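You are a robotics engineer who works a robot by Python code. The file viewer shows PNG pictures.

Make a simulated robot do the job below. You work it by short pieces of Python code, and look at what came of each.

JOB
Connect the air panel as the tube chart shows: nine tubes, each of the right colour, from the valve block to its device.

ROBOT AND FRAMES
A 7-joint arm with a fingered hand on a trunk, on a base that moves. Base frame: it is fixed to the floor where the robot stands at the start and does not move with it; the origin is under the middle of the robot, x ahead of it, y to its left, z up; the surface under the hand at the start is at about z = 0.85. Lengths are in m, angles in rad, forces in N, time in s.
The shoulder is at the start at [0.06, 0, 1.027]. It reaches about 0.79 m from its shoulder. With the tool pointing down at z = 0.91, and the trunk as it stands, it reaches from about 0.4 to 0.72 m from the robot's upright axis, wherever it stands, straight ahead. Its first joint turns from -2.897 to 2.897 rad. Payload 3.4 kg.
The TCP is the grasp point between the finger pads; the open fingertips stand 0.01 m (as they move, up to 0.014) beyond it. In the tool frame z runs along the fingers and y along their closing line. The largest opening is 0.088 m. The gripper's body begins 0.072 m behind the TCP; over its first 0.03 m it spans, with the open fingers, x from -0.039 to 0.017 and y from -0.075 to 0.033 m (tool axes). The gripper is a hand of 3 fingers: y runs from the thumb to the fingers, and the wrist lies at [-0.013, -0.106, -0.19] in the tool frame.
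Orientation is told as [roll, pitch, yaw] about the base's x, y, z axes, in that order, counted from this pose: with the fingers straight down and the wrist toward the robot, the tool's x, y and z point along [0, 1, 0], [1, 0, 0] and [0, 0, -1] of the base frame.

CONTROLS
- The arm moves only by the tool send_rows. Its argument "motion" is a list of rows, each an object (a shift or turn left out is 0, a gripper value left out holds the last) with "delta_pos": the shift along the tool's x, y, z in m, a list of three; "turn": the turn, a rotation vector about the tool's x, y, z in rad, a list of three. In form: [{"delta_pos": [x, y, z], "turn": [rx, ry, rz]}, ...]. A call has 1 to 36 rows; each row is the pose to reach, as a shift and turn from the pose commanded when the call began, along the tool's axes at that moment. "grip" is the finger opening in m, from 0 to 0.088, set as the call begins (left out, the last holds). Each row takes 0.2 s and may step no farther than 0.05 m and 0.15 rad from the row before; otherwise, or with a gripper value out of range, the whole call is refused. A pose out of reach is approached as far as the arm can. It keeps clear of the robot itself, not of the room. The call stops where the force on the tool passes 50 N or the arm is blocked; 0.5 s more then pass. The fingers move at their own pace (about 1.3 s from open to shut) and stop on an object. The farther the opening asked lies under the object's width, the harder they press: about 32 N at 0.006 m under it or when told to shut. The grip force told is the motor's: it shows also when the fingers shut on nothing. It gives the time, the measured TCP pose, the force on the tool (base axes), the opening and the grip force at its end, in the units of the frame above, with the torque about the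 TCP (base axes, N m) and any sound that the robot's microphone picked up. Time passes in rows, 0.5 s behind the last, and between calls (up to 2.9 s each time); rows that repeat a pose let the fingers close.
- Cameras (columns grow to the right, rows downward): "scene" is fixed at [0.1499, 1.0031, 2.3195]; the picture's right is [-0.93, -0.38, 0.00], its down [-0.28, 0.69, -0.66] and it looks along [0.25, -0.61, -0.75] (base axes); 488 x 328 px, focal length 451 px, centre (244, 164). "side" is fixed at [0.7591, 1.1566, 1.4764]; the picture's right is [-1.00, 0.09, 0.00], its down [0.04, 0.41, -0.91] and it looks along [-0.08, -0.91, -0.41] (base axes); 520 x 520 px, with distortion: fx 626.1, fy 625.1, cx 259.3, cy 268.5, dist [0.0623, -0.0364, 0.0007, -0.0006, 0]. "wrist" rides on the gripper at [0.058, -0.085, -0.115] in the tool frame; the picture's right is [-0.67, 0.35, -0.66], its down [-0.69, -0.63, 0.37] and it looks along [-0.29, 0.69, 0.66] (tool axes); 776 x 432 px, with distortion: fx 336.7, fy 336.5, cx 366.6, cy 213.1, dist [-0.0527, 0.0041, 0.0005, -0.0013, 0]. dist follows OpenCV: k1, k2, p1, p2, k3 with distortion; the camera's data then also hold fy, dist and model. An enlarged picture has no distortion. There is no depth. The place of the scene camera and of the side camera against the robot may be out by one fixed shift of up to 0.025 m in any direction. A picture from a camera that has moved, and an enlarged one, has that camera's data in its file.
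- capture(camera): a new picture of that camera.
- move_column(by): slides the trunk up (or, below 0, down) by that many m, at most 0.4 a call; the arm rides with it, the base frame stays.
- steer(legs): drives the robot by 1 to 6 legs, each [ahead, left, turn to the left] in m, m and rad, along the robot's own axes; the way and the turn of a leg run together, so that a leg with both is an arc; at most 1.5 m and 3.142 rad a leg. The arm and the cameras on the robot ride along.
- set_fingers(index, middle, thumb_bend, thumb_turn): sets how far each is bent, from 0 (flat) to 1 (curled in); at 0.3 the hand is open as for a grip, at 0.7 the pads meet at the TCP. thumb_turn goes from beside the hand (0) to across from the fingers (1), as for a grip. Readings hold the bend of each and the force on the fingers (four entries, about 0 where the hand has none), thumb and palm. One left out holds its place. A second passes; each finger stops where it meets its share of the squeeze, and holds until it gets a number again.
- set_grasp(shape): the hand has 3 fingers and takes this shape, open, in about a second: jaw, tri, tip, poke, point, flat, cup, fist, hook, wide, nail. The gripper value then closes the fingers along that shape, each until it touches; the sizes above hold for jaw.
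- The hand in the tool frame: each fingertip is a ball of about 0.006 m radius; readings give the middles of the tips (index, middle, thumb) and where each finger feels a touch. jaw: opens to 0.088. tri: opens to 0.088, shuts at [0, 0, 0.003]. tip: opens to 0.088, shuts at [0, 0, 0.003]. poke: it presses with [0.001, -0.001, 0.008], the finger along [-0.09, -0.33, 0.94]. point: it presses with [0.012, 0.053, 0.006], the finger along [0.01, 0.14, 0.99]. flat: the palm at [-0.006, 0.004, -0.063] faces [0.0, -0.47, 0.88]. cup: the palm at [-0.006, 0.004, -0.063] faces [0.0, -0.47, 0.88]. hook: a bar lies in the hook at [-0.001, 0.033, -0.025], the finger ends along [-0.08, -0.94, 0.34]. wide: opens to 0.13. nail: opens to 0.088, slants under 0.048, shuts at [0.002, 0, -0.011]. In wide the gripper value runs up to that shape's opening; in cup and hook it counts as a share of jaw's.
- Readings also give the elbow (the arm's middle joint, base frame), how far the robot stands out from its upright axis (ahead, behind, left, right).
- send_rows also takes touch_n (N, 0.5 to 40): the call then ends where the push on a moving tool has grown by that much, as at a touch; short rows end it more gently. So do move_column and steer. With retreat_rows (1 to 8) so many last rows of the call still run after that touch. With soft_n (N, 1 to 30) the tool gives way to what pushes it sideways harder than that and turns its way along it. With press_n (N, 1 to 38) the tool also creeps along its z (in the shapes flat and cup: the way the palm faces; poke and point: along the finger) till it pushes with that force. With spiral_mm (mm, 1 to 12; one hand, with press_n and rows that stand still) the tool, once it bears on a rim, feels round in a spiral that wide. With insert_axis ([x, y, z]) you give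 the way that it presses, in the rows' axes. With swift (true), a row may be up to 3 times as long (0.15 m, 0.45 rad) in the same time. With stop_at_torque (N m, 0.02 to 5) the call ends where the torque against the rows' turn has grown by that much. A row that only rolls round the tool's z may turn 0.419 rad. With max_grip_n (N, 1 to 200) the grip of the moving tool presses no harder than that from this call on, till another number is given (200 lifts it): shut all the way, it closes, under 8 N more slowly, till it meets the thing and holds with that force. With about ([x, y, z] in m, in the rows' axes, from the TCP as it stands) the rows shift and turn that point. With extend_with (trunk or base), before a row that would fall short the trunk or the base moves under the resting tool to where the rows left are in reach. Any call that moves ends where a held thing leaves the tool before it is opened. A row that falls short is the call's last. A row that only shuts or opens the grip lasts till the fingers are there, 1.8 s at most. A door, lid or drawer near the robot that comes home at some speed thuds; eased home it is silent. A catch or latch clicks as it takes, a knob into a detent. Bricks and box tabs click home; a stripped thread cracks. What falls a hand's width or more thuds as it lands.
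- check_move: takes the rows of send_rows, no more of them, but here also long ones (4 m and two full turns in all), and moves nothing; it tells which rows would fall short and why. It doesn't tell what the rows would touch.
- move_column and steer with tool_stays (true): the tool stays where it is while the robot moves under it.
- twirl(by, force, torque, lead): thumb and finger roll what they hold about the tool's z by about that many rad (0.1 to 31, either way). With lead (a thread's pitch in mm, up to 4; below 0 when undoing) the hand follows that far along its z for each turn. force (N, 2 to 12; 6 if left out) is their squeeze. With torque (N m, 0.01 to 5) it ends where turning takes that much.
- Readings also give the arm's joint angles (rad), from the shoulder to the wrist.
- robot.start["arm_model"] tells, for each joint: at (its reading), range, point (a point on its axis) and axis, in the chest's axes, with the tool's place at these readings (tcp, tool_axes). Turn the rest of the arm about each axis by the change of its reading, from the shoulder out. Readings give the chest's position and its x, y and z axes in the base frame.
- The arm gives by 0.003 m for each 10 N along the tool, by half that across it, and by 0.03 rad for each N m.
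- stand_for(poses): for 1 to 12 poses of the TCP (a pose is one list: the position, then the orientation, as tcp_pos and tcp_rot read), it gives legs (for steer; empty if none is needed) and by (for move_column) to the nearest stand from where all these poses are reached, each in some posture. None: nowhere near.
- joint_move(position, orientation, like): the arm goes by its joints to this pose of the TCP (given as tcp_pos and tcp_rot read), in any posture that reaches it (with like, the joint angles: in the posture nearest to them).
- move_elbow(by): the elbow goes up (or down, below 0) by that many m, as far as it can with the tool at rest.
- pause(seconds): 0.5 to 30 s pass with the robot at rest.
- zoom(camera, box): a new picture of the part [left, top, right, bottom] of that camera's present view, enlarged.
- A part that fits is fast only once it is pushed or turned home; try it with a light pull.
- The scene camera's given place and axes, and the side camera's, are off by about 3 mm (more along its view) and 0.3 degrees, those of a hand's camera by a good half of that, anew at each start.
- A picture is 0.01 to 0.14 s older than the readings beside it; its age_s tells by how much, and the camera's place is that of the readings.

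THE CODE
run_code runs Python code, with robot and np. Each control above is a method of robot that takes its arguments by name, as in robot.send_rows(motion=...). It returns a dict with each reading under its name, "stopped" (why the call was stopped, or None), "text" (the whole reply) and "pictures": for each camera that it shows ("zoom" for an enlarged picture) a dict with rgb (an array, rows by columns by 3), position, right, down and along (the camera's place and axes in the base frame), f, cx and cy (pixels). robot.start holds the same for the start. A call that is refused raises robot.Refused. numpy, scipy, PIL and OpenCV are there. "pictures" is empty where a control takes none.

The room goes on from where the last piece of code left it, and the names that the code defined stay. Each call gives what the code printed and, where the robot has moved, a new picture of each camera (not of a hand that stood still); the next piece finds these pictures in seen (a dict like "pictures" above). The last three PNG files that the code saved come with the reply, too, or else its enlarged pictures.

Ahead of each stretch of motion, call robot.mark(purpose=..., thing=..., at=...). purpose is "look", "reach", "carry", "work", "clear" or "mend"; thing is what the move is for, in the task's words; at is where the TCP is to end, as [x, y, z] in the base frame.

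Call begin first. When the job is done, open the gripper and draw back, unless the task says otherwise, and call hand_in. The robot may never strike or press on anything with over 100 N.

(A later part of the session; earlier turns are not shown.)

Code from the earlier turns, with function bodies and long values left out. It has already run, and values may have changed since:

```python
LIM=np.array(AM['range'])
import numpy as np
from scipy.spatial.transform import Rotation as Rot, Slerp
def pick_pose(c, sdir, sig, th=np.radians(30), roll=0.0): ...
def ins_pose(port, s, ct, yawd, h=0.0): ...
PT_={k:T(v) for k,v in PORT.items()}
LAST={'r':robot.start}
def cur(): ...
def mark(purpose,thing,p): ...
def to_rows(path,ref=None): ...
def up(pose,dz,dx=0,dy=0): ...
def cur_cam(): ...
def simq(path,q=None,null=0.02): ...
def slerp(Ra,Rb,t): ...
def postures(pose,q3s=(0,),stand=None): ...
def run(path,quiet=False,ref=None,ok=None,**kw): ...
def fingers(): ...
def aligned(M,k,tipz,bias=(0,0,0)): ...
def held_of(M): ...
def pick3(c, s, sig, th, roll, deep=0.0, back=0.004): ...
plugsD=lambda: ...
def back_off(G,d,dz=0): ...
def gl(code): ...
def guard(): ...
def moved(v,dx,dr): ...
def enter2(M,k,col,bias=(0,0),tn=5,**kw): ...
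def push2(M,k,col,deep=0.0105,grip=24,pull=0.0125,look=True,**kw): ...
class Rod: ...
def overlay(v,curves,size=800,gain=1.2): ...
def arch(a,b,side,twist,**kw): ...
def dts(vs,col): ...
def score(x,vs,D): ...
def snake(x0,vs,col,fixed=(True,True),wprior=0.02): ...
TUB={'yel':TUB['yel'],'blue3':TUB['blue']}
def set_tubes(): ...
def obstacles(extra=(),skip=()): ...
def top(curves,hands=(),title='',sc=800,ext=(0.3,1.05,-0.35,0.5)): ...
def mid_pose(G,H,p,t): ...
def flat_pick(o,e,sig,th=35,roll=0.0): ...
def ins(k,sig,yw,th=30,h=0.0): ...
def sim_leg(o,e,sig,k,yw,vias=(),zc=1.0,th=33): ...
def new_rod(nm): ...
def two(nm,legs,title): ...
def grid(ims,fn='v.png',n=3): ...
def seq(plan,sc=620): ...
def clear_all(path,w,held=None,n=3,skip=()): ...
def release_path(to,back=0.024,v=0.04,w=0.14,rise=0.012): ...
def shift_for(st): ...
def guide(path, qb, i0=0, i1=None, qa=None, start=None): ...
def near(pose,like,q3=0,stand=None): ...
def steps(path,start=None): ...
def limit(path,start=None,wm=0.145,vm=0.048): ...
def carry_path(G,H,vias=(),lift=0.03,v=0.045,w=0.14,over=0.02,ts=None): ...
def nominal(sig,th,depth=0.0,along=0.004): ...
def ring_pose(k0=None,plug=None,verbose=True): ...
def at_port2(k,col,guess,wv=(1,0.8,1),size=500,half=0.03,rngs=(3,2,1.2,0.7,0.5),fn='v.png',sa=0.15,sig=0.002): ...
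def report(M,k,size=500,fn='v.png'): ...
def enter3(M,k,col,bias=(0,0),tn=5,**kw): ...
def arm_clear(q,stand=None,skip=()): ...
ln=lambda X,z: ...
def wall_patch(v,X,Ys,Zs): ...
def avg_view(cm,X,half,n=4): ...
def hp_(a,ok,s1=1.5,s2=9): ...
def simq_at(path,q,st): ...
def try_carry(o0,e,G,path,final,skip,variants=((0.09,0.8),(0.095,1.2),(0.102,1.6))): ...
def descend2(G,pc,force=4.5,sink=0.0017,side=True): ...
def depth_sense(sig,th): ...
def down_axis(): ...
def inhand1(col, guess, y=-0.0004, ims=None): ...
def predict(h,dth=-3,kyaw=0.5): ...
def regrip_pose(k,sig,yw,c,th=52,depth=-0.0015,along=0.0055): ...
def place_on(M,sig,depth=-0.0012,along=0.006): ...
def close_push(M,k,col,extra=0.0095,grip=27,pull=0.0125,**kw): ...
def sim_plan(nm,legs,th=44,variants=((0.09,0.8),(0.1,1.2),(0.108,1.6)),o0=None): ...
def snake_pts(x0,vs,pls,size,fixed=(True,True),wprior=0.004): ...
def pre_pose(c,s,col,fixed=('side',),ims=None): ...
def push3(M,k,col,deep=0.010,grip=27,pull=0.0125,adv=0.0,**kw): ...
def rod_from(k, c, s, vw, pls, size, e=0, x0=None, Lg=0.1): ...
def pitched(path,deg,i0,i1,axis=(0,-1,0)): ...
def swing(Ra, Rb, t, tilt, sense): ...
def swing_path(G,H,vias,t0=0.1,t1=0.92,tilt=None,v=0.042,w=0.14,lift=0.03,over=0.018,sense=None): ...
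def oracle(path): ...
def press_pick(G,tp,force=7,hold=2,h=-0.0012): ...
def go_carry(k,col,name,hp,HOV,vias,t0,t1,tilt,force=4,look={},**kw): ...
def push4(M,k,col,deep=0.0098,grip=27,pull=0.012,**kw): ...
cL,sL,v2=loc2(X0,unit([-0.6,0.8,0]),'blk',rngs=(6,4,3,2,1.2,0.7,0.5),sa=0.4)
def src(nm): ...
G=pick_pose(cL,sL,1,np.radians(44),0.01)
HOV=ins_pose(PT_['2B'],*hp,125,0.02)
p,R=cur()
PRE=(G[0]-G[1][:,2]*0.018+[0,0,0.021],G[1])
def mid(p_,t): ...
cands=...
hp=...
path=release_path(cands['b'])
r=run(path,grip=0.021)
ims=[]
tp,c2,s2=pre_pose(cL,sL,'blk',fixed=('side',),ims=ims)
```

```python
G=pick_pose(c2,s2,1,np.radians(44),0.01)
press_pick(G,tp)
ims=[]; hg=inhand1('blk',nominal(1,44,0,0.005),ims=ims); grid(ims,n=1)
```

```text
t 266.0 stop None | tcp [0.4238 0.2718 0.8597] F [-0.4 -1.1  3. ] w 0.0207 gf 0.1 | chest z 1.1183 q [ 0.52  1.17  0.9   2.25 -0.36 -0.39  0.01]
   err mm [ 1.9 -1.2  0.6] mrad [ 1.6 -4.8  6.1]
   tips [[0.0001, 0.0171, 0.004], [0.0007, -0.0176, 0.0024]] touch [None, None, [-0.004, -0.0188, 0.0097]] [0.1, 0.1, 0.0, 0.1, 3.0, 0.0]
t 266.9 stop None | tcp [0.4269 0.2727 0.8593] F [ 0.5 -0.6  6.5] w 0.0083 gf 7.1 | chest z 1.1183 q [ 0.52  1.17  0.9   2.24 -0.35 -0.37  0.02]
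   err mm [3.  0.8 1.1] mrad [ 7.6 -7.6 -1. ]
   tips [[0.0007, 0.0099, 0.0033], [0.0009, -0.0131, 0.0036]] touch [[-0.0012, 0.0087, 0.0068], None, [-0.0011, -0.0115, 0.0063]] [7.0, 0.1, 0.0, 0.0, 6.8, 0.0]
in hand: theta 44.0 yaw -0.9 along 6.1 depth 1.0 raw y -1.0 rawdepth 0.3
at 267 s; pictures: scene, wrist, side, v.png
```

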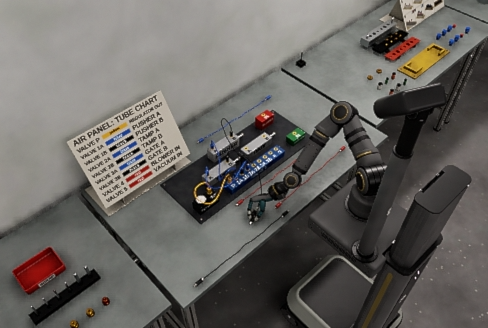

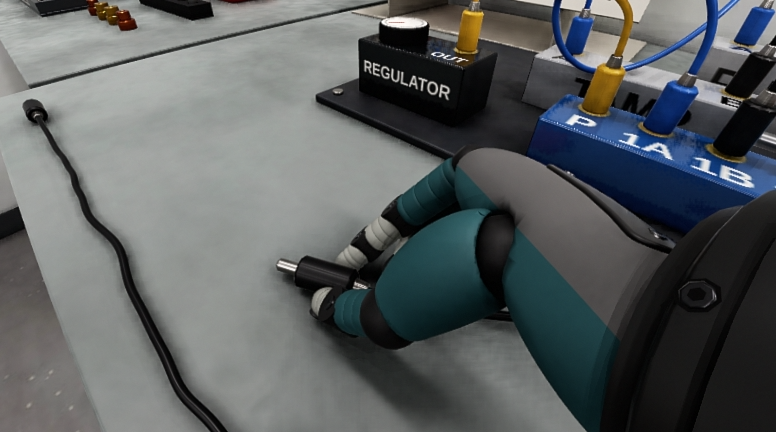

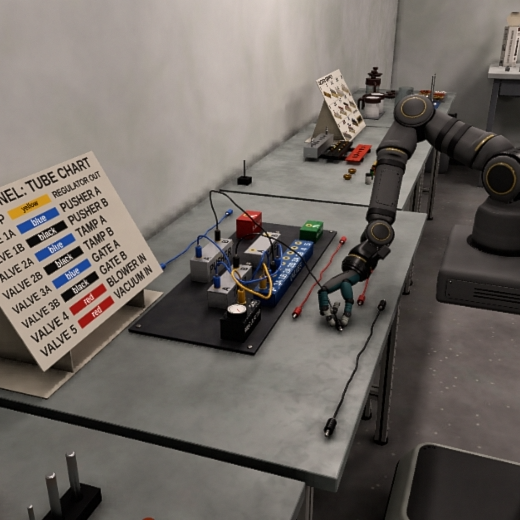

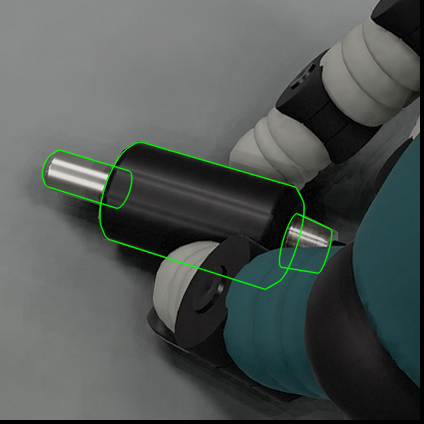

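```python
hp=nominal(1,41,0.0005,0.006); HOV=ins_pose(PT_['2B'],*hp,125,0.02)
M=go_carry('2B','blk','blk1',hp,HOV,[(0.47,0.22,0.95),(0.56,0.11,0.975)],0.1,0.88,None,force=4.3)
```

```text
21 ([('valve', 9, 'tip', 17), ('plug2A', 14, 'tip', 17), ('plate', 46, 'tip', 17)], ('tube', 'blue1', 19.2, 'tip', 17)) every row is in reach
t 271.8 stop None | tcp [0.5946 0.0979 0.9329] F [-0.1  0.7 -0.1] w 0.0077 gf 2.1 | chest z 1.1167 q [ 1.05  1.8   1.59  1.73 -1.    0.94 -2.08]
   err mm [-3.8  0.4 -1.1] mrad [-8.4 10.2  0.1]
   tips [[0.0007, 0.0099, 0.0033], [-0.0002, -0.0124, 0.0031]] touch [[0.0007, 0.0058, 0.0043], None, [0.0015, -0.0089, 0.0035]] [3.2, 0.0, 0.1, 0.0, 3.2, 0.0]
   sense 0.5
  rings ['2B', '3A', '3B'] shift [1.3 1.4 1. ] res 0.3 vs reading [0.3 0.  0.7]
 tip-port mm [-0.8 -1.3  8.1] axis [ 0.103  0.001 -0.995] theta 46.7 yaw -3.3 along 5.8 depth -1.1 y -1.9
at 272 s; pictures: scene, wrist, side, v.png
```

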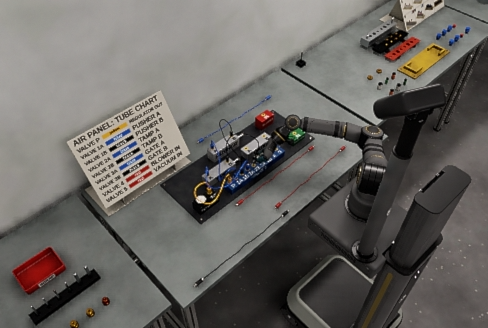

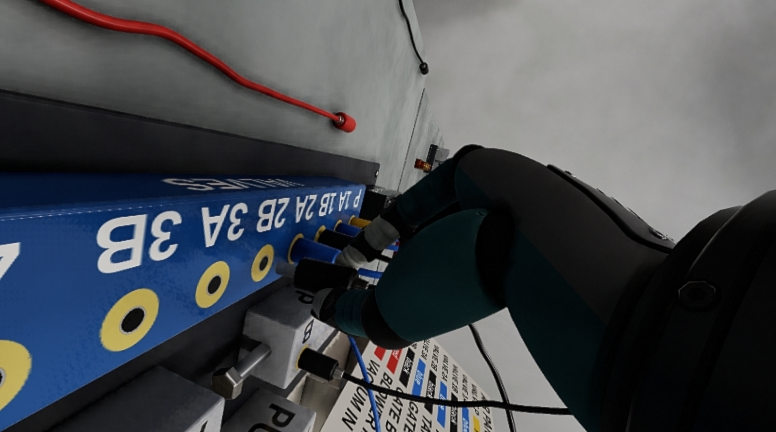

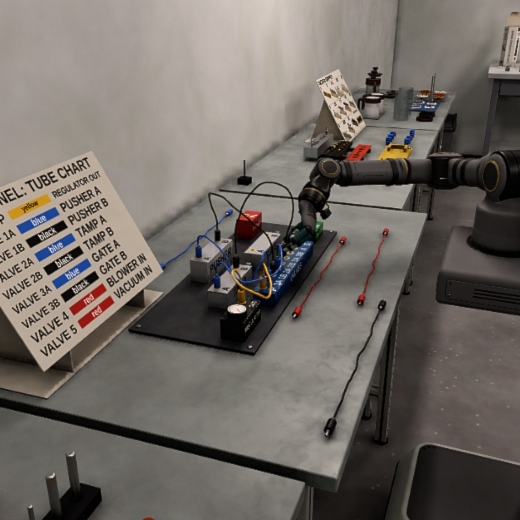

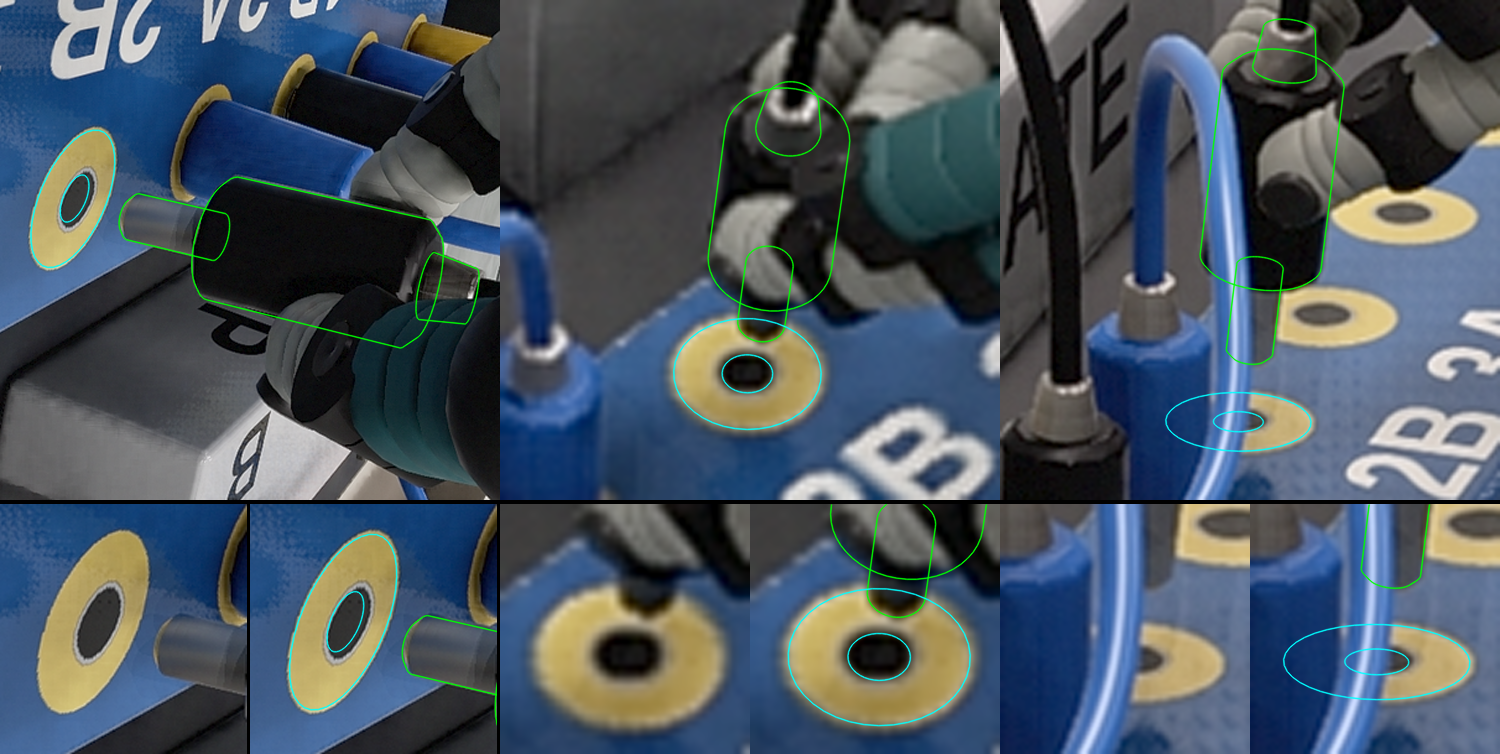

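```python
print(LAST['r']['elbow'] if 'elbow' in LAST['r'] else list(LAST['r'].keys()), LIM)
A=aligned(M,'2B',-0.004); print(oracle([A,up(A,-0.02)]))
mark('work','black tube into valve port 2B',aligned(M,'2B',-0.012)[0])
M=enter3(M,'2B','blk')
```

```text
[0.1577, -0.3253, 1.0592] [[-2.8623  2.8623]
 [-1.4661  2.0595]
 [-2.5656  2.5656]
 [ 0.0349  2.5656]
 [-2.8623  2.8623]
 [-2.0071  2.0071]
 [-3.002   3.002 ]]
every row is in reach
t 273.4 stop None | tcp [0.6002 0.0963 0.9175] F [ 0.4 -0.1  1.3] w 0.013 gf 3.3 | chest z 1.1167 q [ 0.99  1.8   1.58  1.62 -0.95  1.   -2.06]
   err mm [ 1.2 -2.9 -2.5] mrad [ 1.5  0.1 -0.1]
   tips [[0.001, 0.0096, 0.0029], [0.0018, -0.0121, 0.0023]] touch [[0.0008, 0.0066, 0.0028], None, [0.0013, -0.0079, 0.0028]] [2.3, 0.0, 0.1, 0.0, 2.5, 0.0]
  rings ['2B', '3A', '3B'] shift [ 1.9 -0.5  0.5] res 0.3 vs reading [-0.3  1.3  0.7]
 tip-port mm [ 0.1 -0.2 -3.6] axis [ 0.041  0.086 -0.995] theta 51.4 yaw -0.7 along 1.6 depth -3.2 y -1.2
at 273 s; pictures: scene, wrist, side, v.png
```

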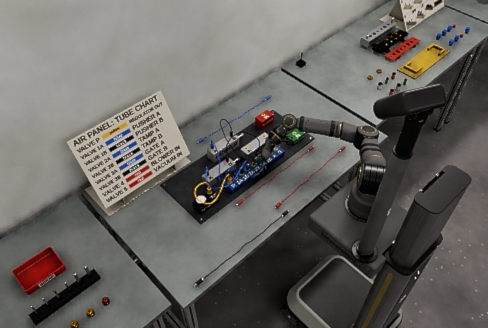

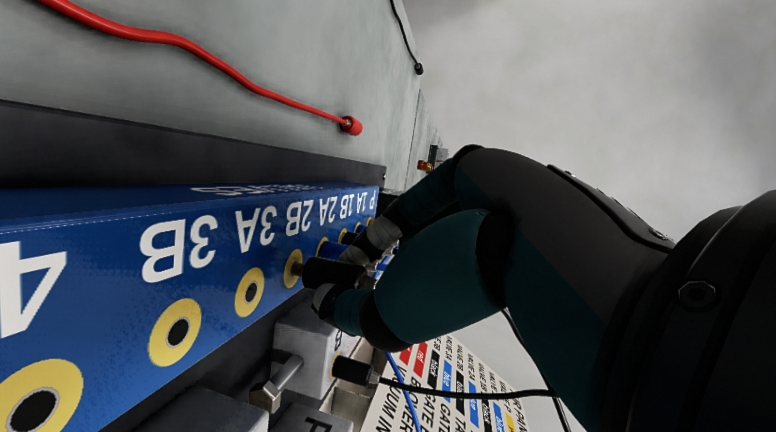

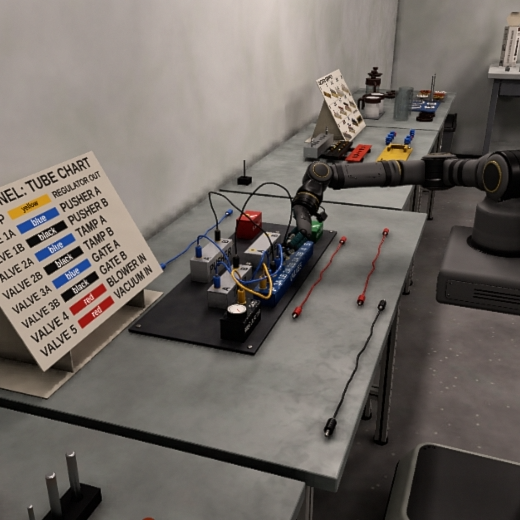

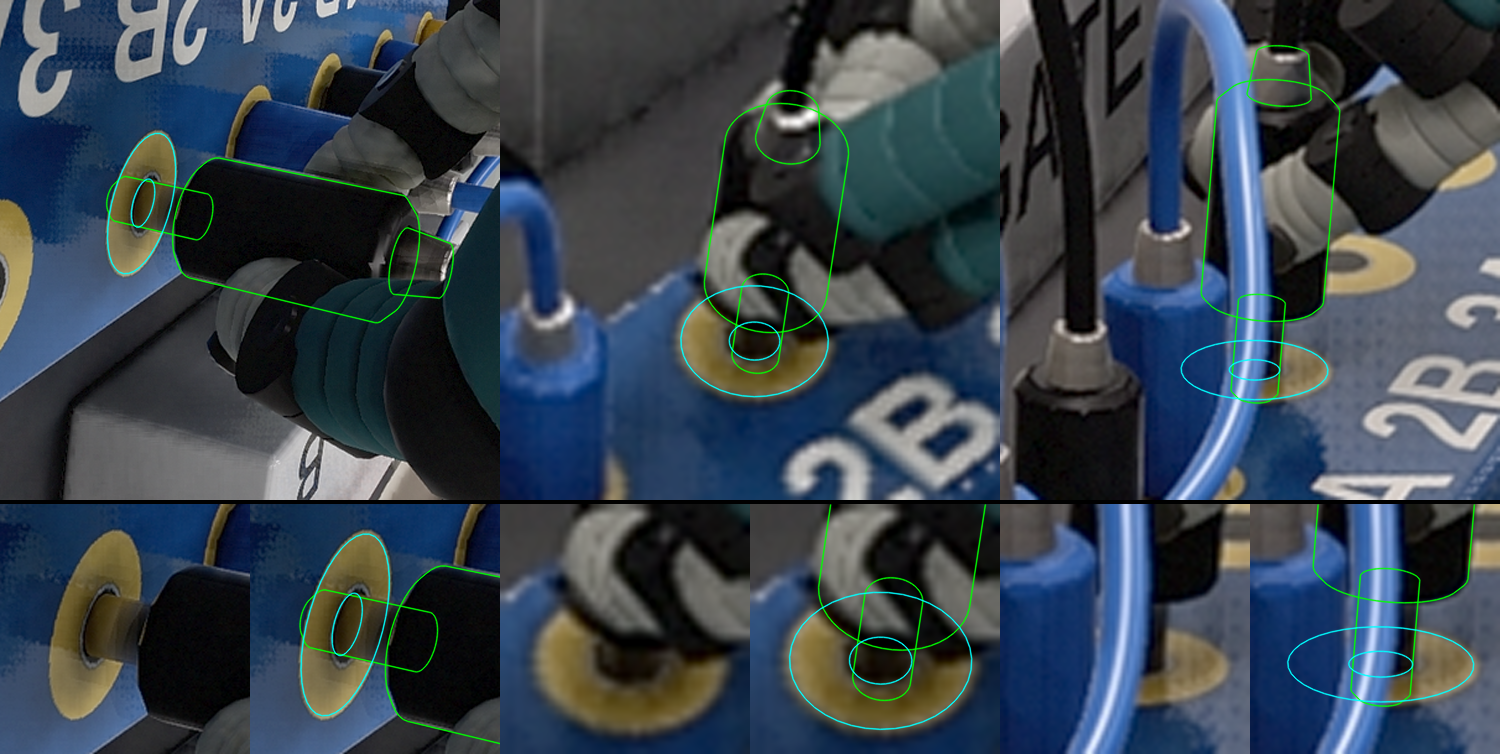

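```python
ims=[]; hg=inhand1('blk',held_of(M),ims=ims); print(depth_sense(1,50)); grid(ims,n=1)
print(M[0][0],cur()[0],cur_cam()[0]); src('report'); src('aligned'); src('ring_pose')
```

```text
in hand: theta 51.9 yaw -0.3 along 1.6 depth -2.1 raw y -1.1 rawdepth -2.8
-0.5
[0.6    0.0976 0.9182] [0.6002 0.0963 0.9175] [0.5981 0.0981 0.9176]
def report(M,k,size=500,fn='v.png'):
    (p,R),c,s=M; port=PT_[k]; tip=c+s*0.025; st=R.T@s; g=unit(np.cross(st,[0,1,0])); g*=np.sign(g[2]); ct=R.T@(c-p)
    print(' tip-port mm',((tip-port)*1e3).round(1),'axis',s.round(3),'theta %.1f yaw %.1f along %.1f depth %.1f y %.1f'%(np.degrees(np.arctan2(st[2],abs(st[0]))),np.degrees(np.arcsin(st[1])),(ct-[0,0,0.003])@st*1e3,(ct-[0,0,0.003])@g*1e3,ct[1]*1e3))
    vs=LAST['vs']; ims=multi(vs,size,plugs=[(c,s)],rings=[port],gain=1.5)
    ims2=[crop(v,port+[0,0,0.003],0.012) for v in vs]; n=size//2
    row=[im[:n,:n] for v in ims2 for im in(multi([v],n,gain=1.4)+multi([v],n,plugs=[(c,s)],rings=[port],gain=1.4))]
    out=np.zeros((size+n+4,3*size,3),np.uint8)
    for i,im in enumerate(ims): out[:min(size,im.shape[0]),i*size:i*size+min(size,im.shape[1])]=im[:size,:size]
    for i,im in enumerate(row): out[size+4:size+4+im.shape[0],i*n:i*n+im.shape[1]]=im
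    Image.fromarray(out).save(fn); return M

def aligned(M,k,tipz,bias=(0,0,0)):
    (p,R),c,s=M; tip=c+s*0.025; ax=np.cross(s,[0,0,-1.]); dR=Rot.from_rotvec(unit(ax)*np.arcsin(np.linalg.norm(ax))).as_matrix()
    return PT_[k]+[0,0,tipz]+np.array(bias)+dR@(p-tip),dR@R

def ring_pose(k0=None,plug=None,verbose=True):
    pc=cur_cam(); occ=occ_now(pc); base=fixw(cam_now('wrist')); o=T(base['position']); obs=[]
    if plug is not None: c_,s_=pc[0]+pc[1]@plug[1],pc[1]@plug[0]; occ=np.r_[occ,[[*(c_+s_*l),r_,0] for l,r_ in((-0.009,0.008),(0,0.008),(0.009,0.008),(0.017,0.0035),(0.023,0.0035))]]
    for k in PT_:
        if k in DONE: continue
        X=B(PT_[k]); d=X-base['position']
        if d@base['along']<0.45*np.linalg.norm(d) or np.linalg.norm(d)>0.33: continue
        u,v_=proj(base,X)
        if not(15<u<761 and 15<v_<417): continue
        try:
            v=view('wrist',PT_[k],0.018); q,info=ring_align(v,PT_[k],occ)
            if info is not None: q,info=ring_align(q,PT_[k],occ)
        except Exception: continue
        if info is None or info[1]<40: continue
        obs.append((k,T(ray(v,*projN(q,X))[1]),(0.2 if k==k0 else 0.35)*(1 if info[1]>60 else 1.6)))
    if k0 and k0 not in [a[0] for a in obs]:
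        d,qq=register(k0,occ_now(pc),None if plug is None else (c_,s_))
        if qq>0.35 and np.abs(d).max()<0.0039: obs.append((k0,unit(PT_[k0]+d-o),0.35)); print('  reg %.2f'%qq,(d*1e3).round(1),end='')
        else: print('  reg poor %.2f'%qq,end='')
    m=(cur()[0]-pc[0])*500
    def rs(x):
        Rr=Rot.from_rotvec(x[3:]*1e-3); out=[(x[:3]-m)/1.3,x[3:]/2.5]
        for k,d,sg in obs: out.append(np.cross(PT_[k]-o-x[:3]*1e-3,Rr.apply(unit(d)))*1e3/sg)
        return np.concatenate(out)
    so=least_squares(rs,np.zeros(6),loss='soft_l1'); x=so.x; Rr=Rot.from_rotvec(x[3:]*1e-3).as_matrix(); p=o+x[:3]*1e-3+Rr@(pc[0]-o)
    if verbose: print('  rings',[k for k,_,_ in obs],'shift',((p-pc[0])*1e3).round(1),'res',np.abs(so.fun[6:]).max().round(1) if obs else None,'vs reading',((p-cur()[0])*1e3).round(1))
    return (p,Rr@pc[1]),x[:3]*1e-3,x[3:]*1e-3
at 273 s; pictures: v.png
```

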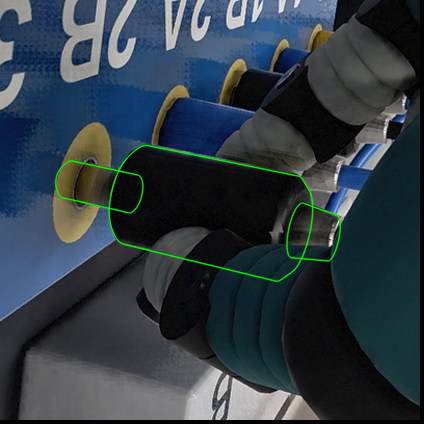

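```python
snap,M=push4(M,'2B','blk',deep=0.009,pull=0.011)
```

```text
t 275.6 stop None | tcp [0.5995 0.0997 0.9113] F [-3.3 -0.4 -0.2] w 0.0072 gf 27.2 | chest z 1.1164 q [ 0.93  1.72  1.55  1.6  -0.96  1.01 -1.99]
   err mm [-1.7 -0.5 -0.4] mrad [-2.8 -0.9  1.8]
   tips [[0.001, 0.0096, 0.0029], [-0.0025, -0.0087, 0.0008]] touch [[0.0007, 0.0071, 0.0036], None, [-0.0022, -0.0067, 0.001]] [25.3, 0.0, 0.1, 0.0, 25.0, 0.0]
   []
  reg 0.78 [-2.7 -0.   0. ]  rings ['3A', '3B', '2B'] shift [ 2.4 -0.8  0.5] res 0.2 vs reading [ 0.7  0.6 -0.7]
 tip-port mm [ 0.3  0.2 -8.1] axis [ 0.02  -0.049 -0.999] theta 50.8 yaw -3.5 along -1.4 depth -1.7 y -0.4
at 276 s; pictures: scene, wrist, side, v.png
```

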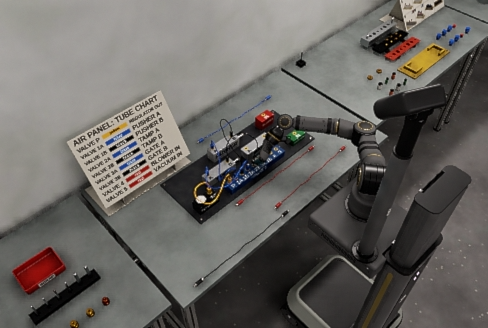

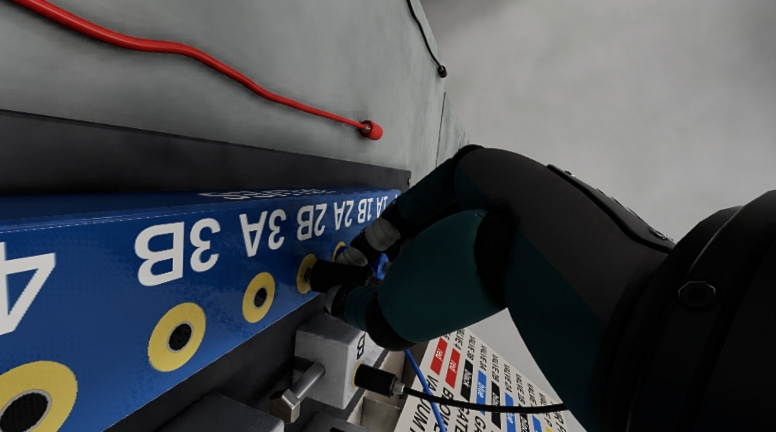

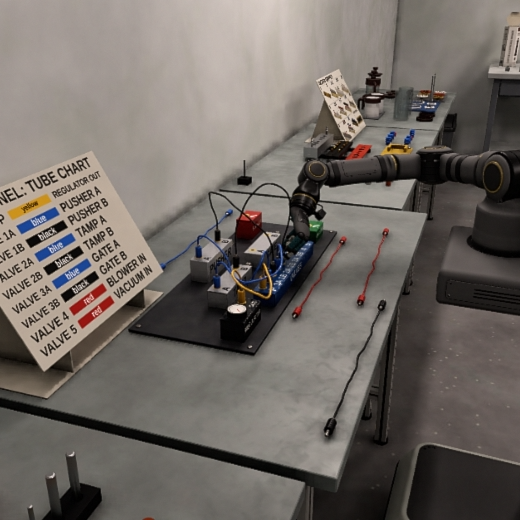

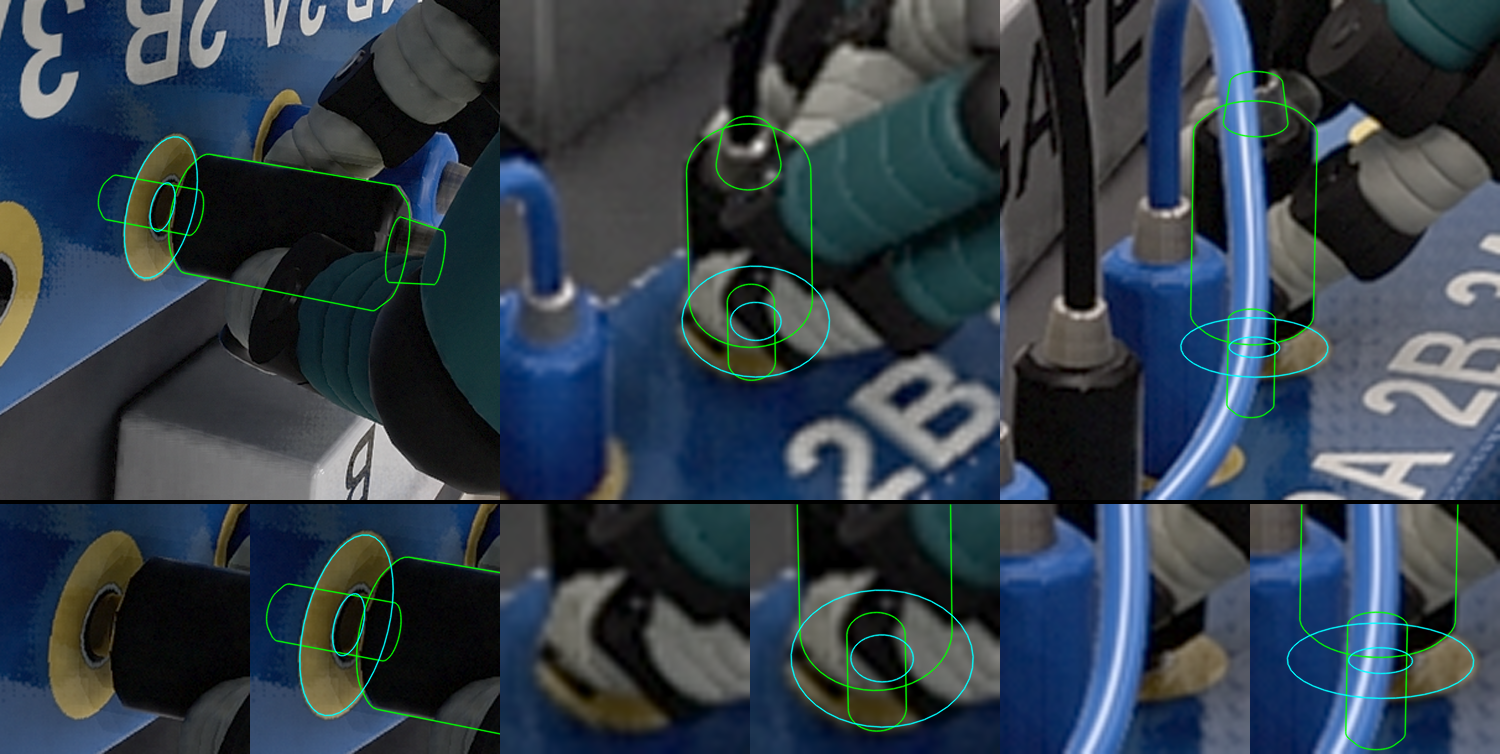

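```python
P2=place_on(M,1,depth=-0.001,along=0.0065)
mark('mend','black plug in valve port 2B',P2[0])
r=run([M[0],M[0],((M[0][0]+P2[0])/2,P2[1]),P2],ref=M[0],grip=0.021); fingers()
(p,R),c,s=M
M=at_port2('2B','blk',(P2[1].T@s,P2[1].T@(c-P2[0])))
```

```text
t 278.0 stop None | tcp [0.6004 0.099  0.9211] F [-0.8 -0.2 -0.5] w 0.022 gf 0.1 | chest z 1.1167 q [ 0.94  1.71  1.56  1.61 -0.95  1.01 -1.98]
   err mm [ 0.7 -1.2  2.4] mrad [-1.7 -1.8  0.5]
   tips [[0.0002, 0.0163, 0.0032], [-0.0018, -0.0171, 0.0021]] touch None [0.0, 0.0, 0.0, 0.0, 0.0, 0.0]
  rings ['2B', '3A', '3B'] shift [ 0.9 -0.   0.7] res 0.4 vs reading [ 0.1  1.  -0.9]
 tip-port mm [ 0.3  0.9 -7.8] axis [ 0.003  0.003 -1.   ] theta 51.6 yaw -0.4 along 7.8 depth -1.9 y -0.8
at 278 s; pictures: scene, wrist, side, v.png
```

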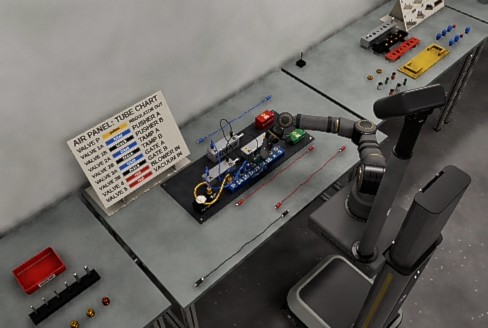

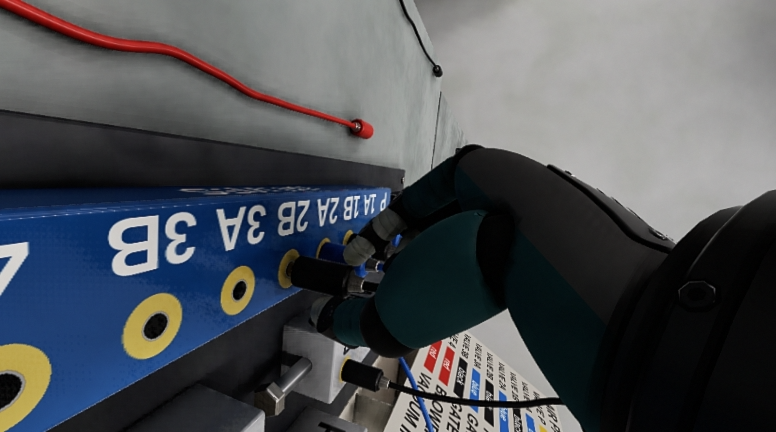

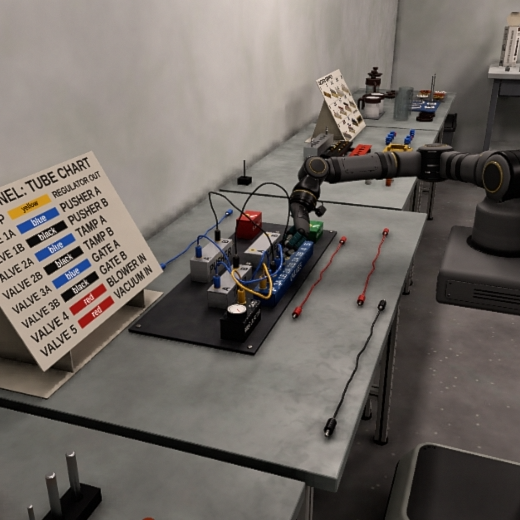

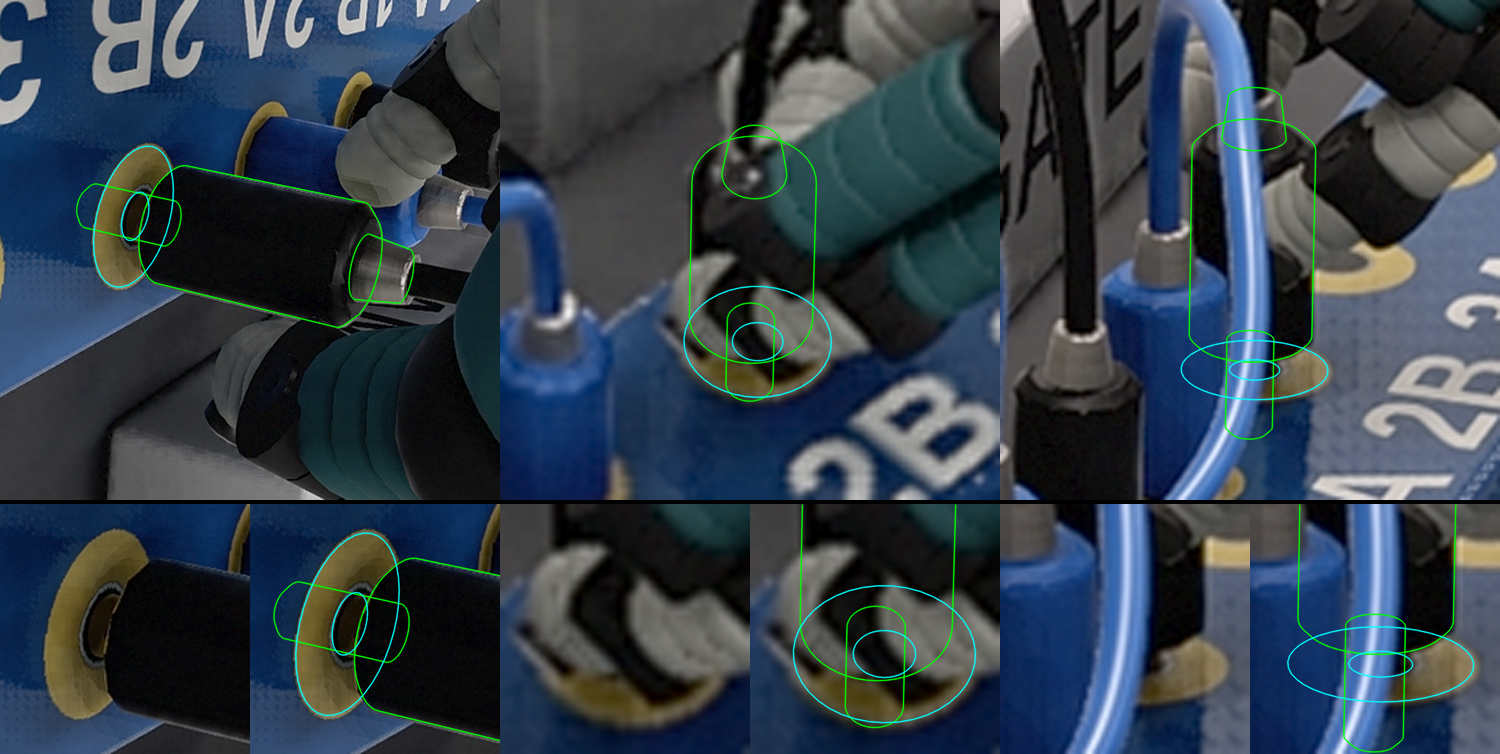

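```python
def close_push2(M,k,col,sig,depth=-0.0012,along=0.0065,extra=0.0095,grip=27,pull=0.0125,**kw):
    (p0,R),c,s=M; c0=c.copy(); c0[:2]=PT_[k][:2]+(c-PT_[k])[:2]*0.5; p=place_on((M[0],c0,s),sig,depth,along)[0]; left=(c+s*0.025)[2]-PT_[k][2]+0.012; D=left+extra; lat=-(c0-s*0.005-PT_[k])*[1,1,0]*0.8
    path=[(p,R)]*2+[(p+lat*min(1,0.3+2*f)+[0,0,-D*f],R) for f in(0.03,0.25,0.55,0.85,1,1)]+[(p+lat+[0,0,-D+pull*f],R) for f in(0.55,1)]
    print('shift',((p-p0)*1e3).round(1))
    r=run(path,ref=M[0],grip=0.0,max_grip_n=grip,ok=True); fingers(); snap=[l for l in r['text'].split('\n') if 'heard' in l or 'stopped' in l]; print('  ',snap)
    pc=cur(); return snap,at_port2(k,col,(pc[1].T@[0,0,-1.],pc[1].T@(PT_[k]+[0,0,0.013]-pc[0])),**kw)
mark('work','black tube into valve port 2B',M[0][0]-[0,0,0.005])
snap,M=close_push2(M,'2B','blk',1,depth=-0.0012,along=0.007)
```

```text
shift [-0.3 -1.  -0.6]
t 280.6 stop None | tcp [0.6011 0.0982 0.9157] F [ 1.9 -0.   0.2] w 0.0085 gf 26.8 | chest z 1.1176 q [ 0.94  1.71  1.55  1.6  -0.95  1.01 -1.99]
   err mm [ 1.  -0.5 -2.6] mrad [-3.5 -0.4  2.3]
   tips [[0.0014, 0.0088, 0.0035], [0.0002, -0.0118, 0.0021]] touch [[0.0003, 0.0071, 0.0023], None, [0.0006, -0.0077, 0.0017]] [23.1, 0.0, 0.0, 0.0, 25.2, 0.0]
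   []
  reg 0.79 [-2.3  0.4  0. ]  rings ['3A', '3B', '2B'] shift [ 2.3 -0.2  0.1] res 0.5 vs reading [ 0.3  1.3 -0.2]
 tip-port mm [ 0.6  0.1 -9.9] axis [ 0.049  0.026 -0.998] theta 54.5 yaw -0.8 along 5.0 depth -4.1 y -0.6
at 281 s; pictures: scene, wrist, side, v.png
```

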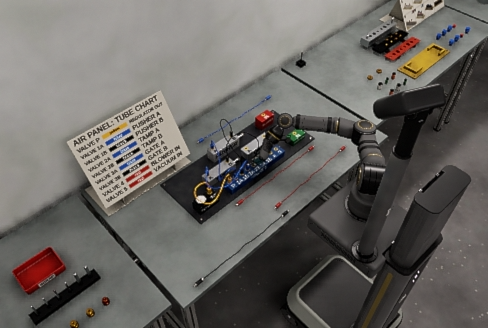

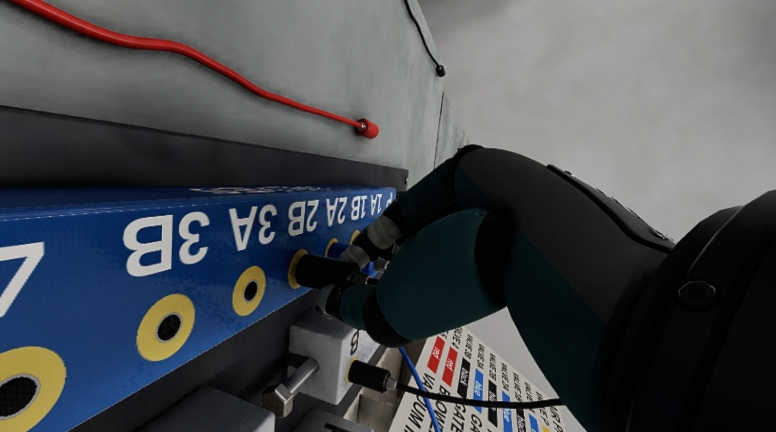

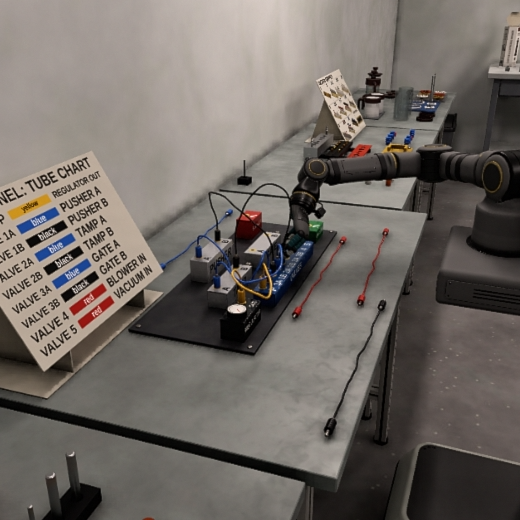

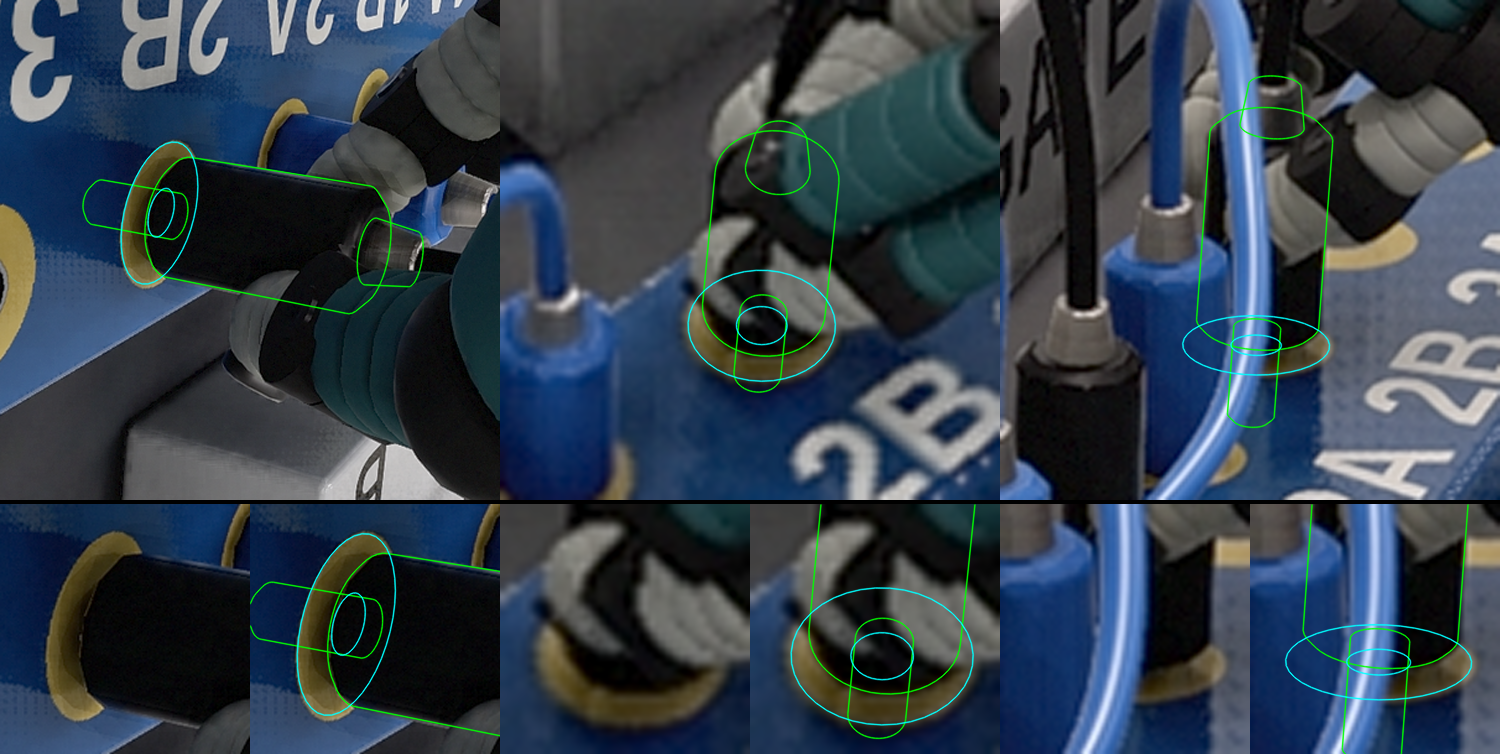

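```python
print(LAST['r']['text'])
```

```text
time: 280.6
tcp_pos: [0.5869, -0.1629, 0.9157]
tcp_rot: [-0.673, -0.005, 1.744]
contact_force: [1.7, -0.8, 0.2]
wrist_torque: [-0.06, 0.0, 0.01]
gripper_width: 0.0085
grasp_force: 26.8
shape: tip
bend: [0.67, 1.0, 0.66, 1.0]
finger forces: [23.1, 0.0, 0.0, 0.0, 25.2, 0.0]
fingertips: [[0.0014, 0.0088, 0.0035], [-0.0073, -0.0014, -0.0485], [0.0002, -0.0118, 0.0021]]
touch: [[0.0003, 0.0071, 0.0023], -, [0.0006, -0.0077, 0.0017]]
joint angles: [0.937, 1.709, 1.552, 1.602, -0.949, 1.007, -1.993]
elbow: [0.1898, -0.3184, 1.0829]
joints allow a turn about the tool's z of: [6.283, -2.094]
trunk travel left (down, up): [-0.592, -0.002]
robot x, y, heading: [0.0535, -0.0473, -0.453]
stands out: [0.557, 0.279, 0.262, 0.27]
chest position: [0.0544, -0.0463, 1.1176]
chest axes: [[0.9003, -0.4352, -0.0004], [0.4352, 0.9003, -0.0002], [0.0005, 0.0, 1.0]]
at 281 s; pictures: none, as the robot has not moved
```

```python
def push5(M,k,col,deep=0.012,grip=27,pull=0.0125,**kw):
    (p,R),c,s=M; left=(c+s*0.025)[2]-PT_[k][2]+0.012; D=left+deep
    lat=-(c-PT_[k])*[1,1,0]*0.6
    path=[(p+lat*min(1,0.3+2*f)+[0,0,-D*f],R) for f in(0.3,0.6,0.85,1.0,1.0,1.0)]
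    if pull: path+=[(p+lat+[0,0,-D+pull*f],R) for f in(0.6,1.0)]
    r=run(path,ref=M[0],max_grip_n=grip,ok=True); fingers(); snap=[l for l in r['text'].split('\n') if 'heard' in l or 'stopped' in l]; print('  ',snap)
    pc=cur(); g=(pc[1].T@[0,0,-1.],pc[1].T@(PT_[k]+[0,0,0.013]-pc[0]))
    return snap,at_port2(k,col,g,**kw)
snap,M=push5(M,'2B','blk',deep=0.0105,grip=28,pull=0.013)
```

```text
t 282.7 stop None | tcp [0.6025 0.0983 0.9145] F [ 1.9 -1.4 -0.9] w 0.0086 gf 27.9 | chest z 1.1175 q [ 0.93  1.7   1.55  1.59 -0.94  1.01 -2.  ]
   err mm [ 0.7 -1.5 -1.3] mrad [-3.6 -0.5  4.2]
   tips [[0.0014, 0.0088, 0.0035], [0.0019, -0.0101, 0.0023]] touch [[0.0013, 0.0071, 0.0021], None, [0.0025, -0.0073, 0.0021]] [22.9, 0.1, 0.0, 0.0, 25.6, 0.1]
   ['heard: snap']
  rings ['2B', '3A', '3B'] shift [ 2.3 -0.8 -0.2] res 0.3 vs reading [0.8 1.2 0.3]
 tip-port mm [  0.6   1.  -11.5] axis [ 0.024  0.08  -0.997] theta 55.2 yaw 2.7 along 5.9 depth -5.6 y -0.2
at 283 s; pictures: scene, wrist, side, v.png
```

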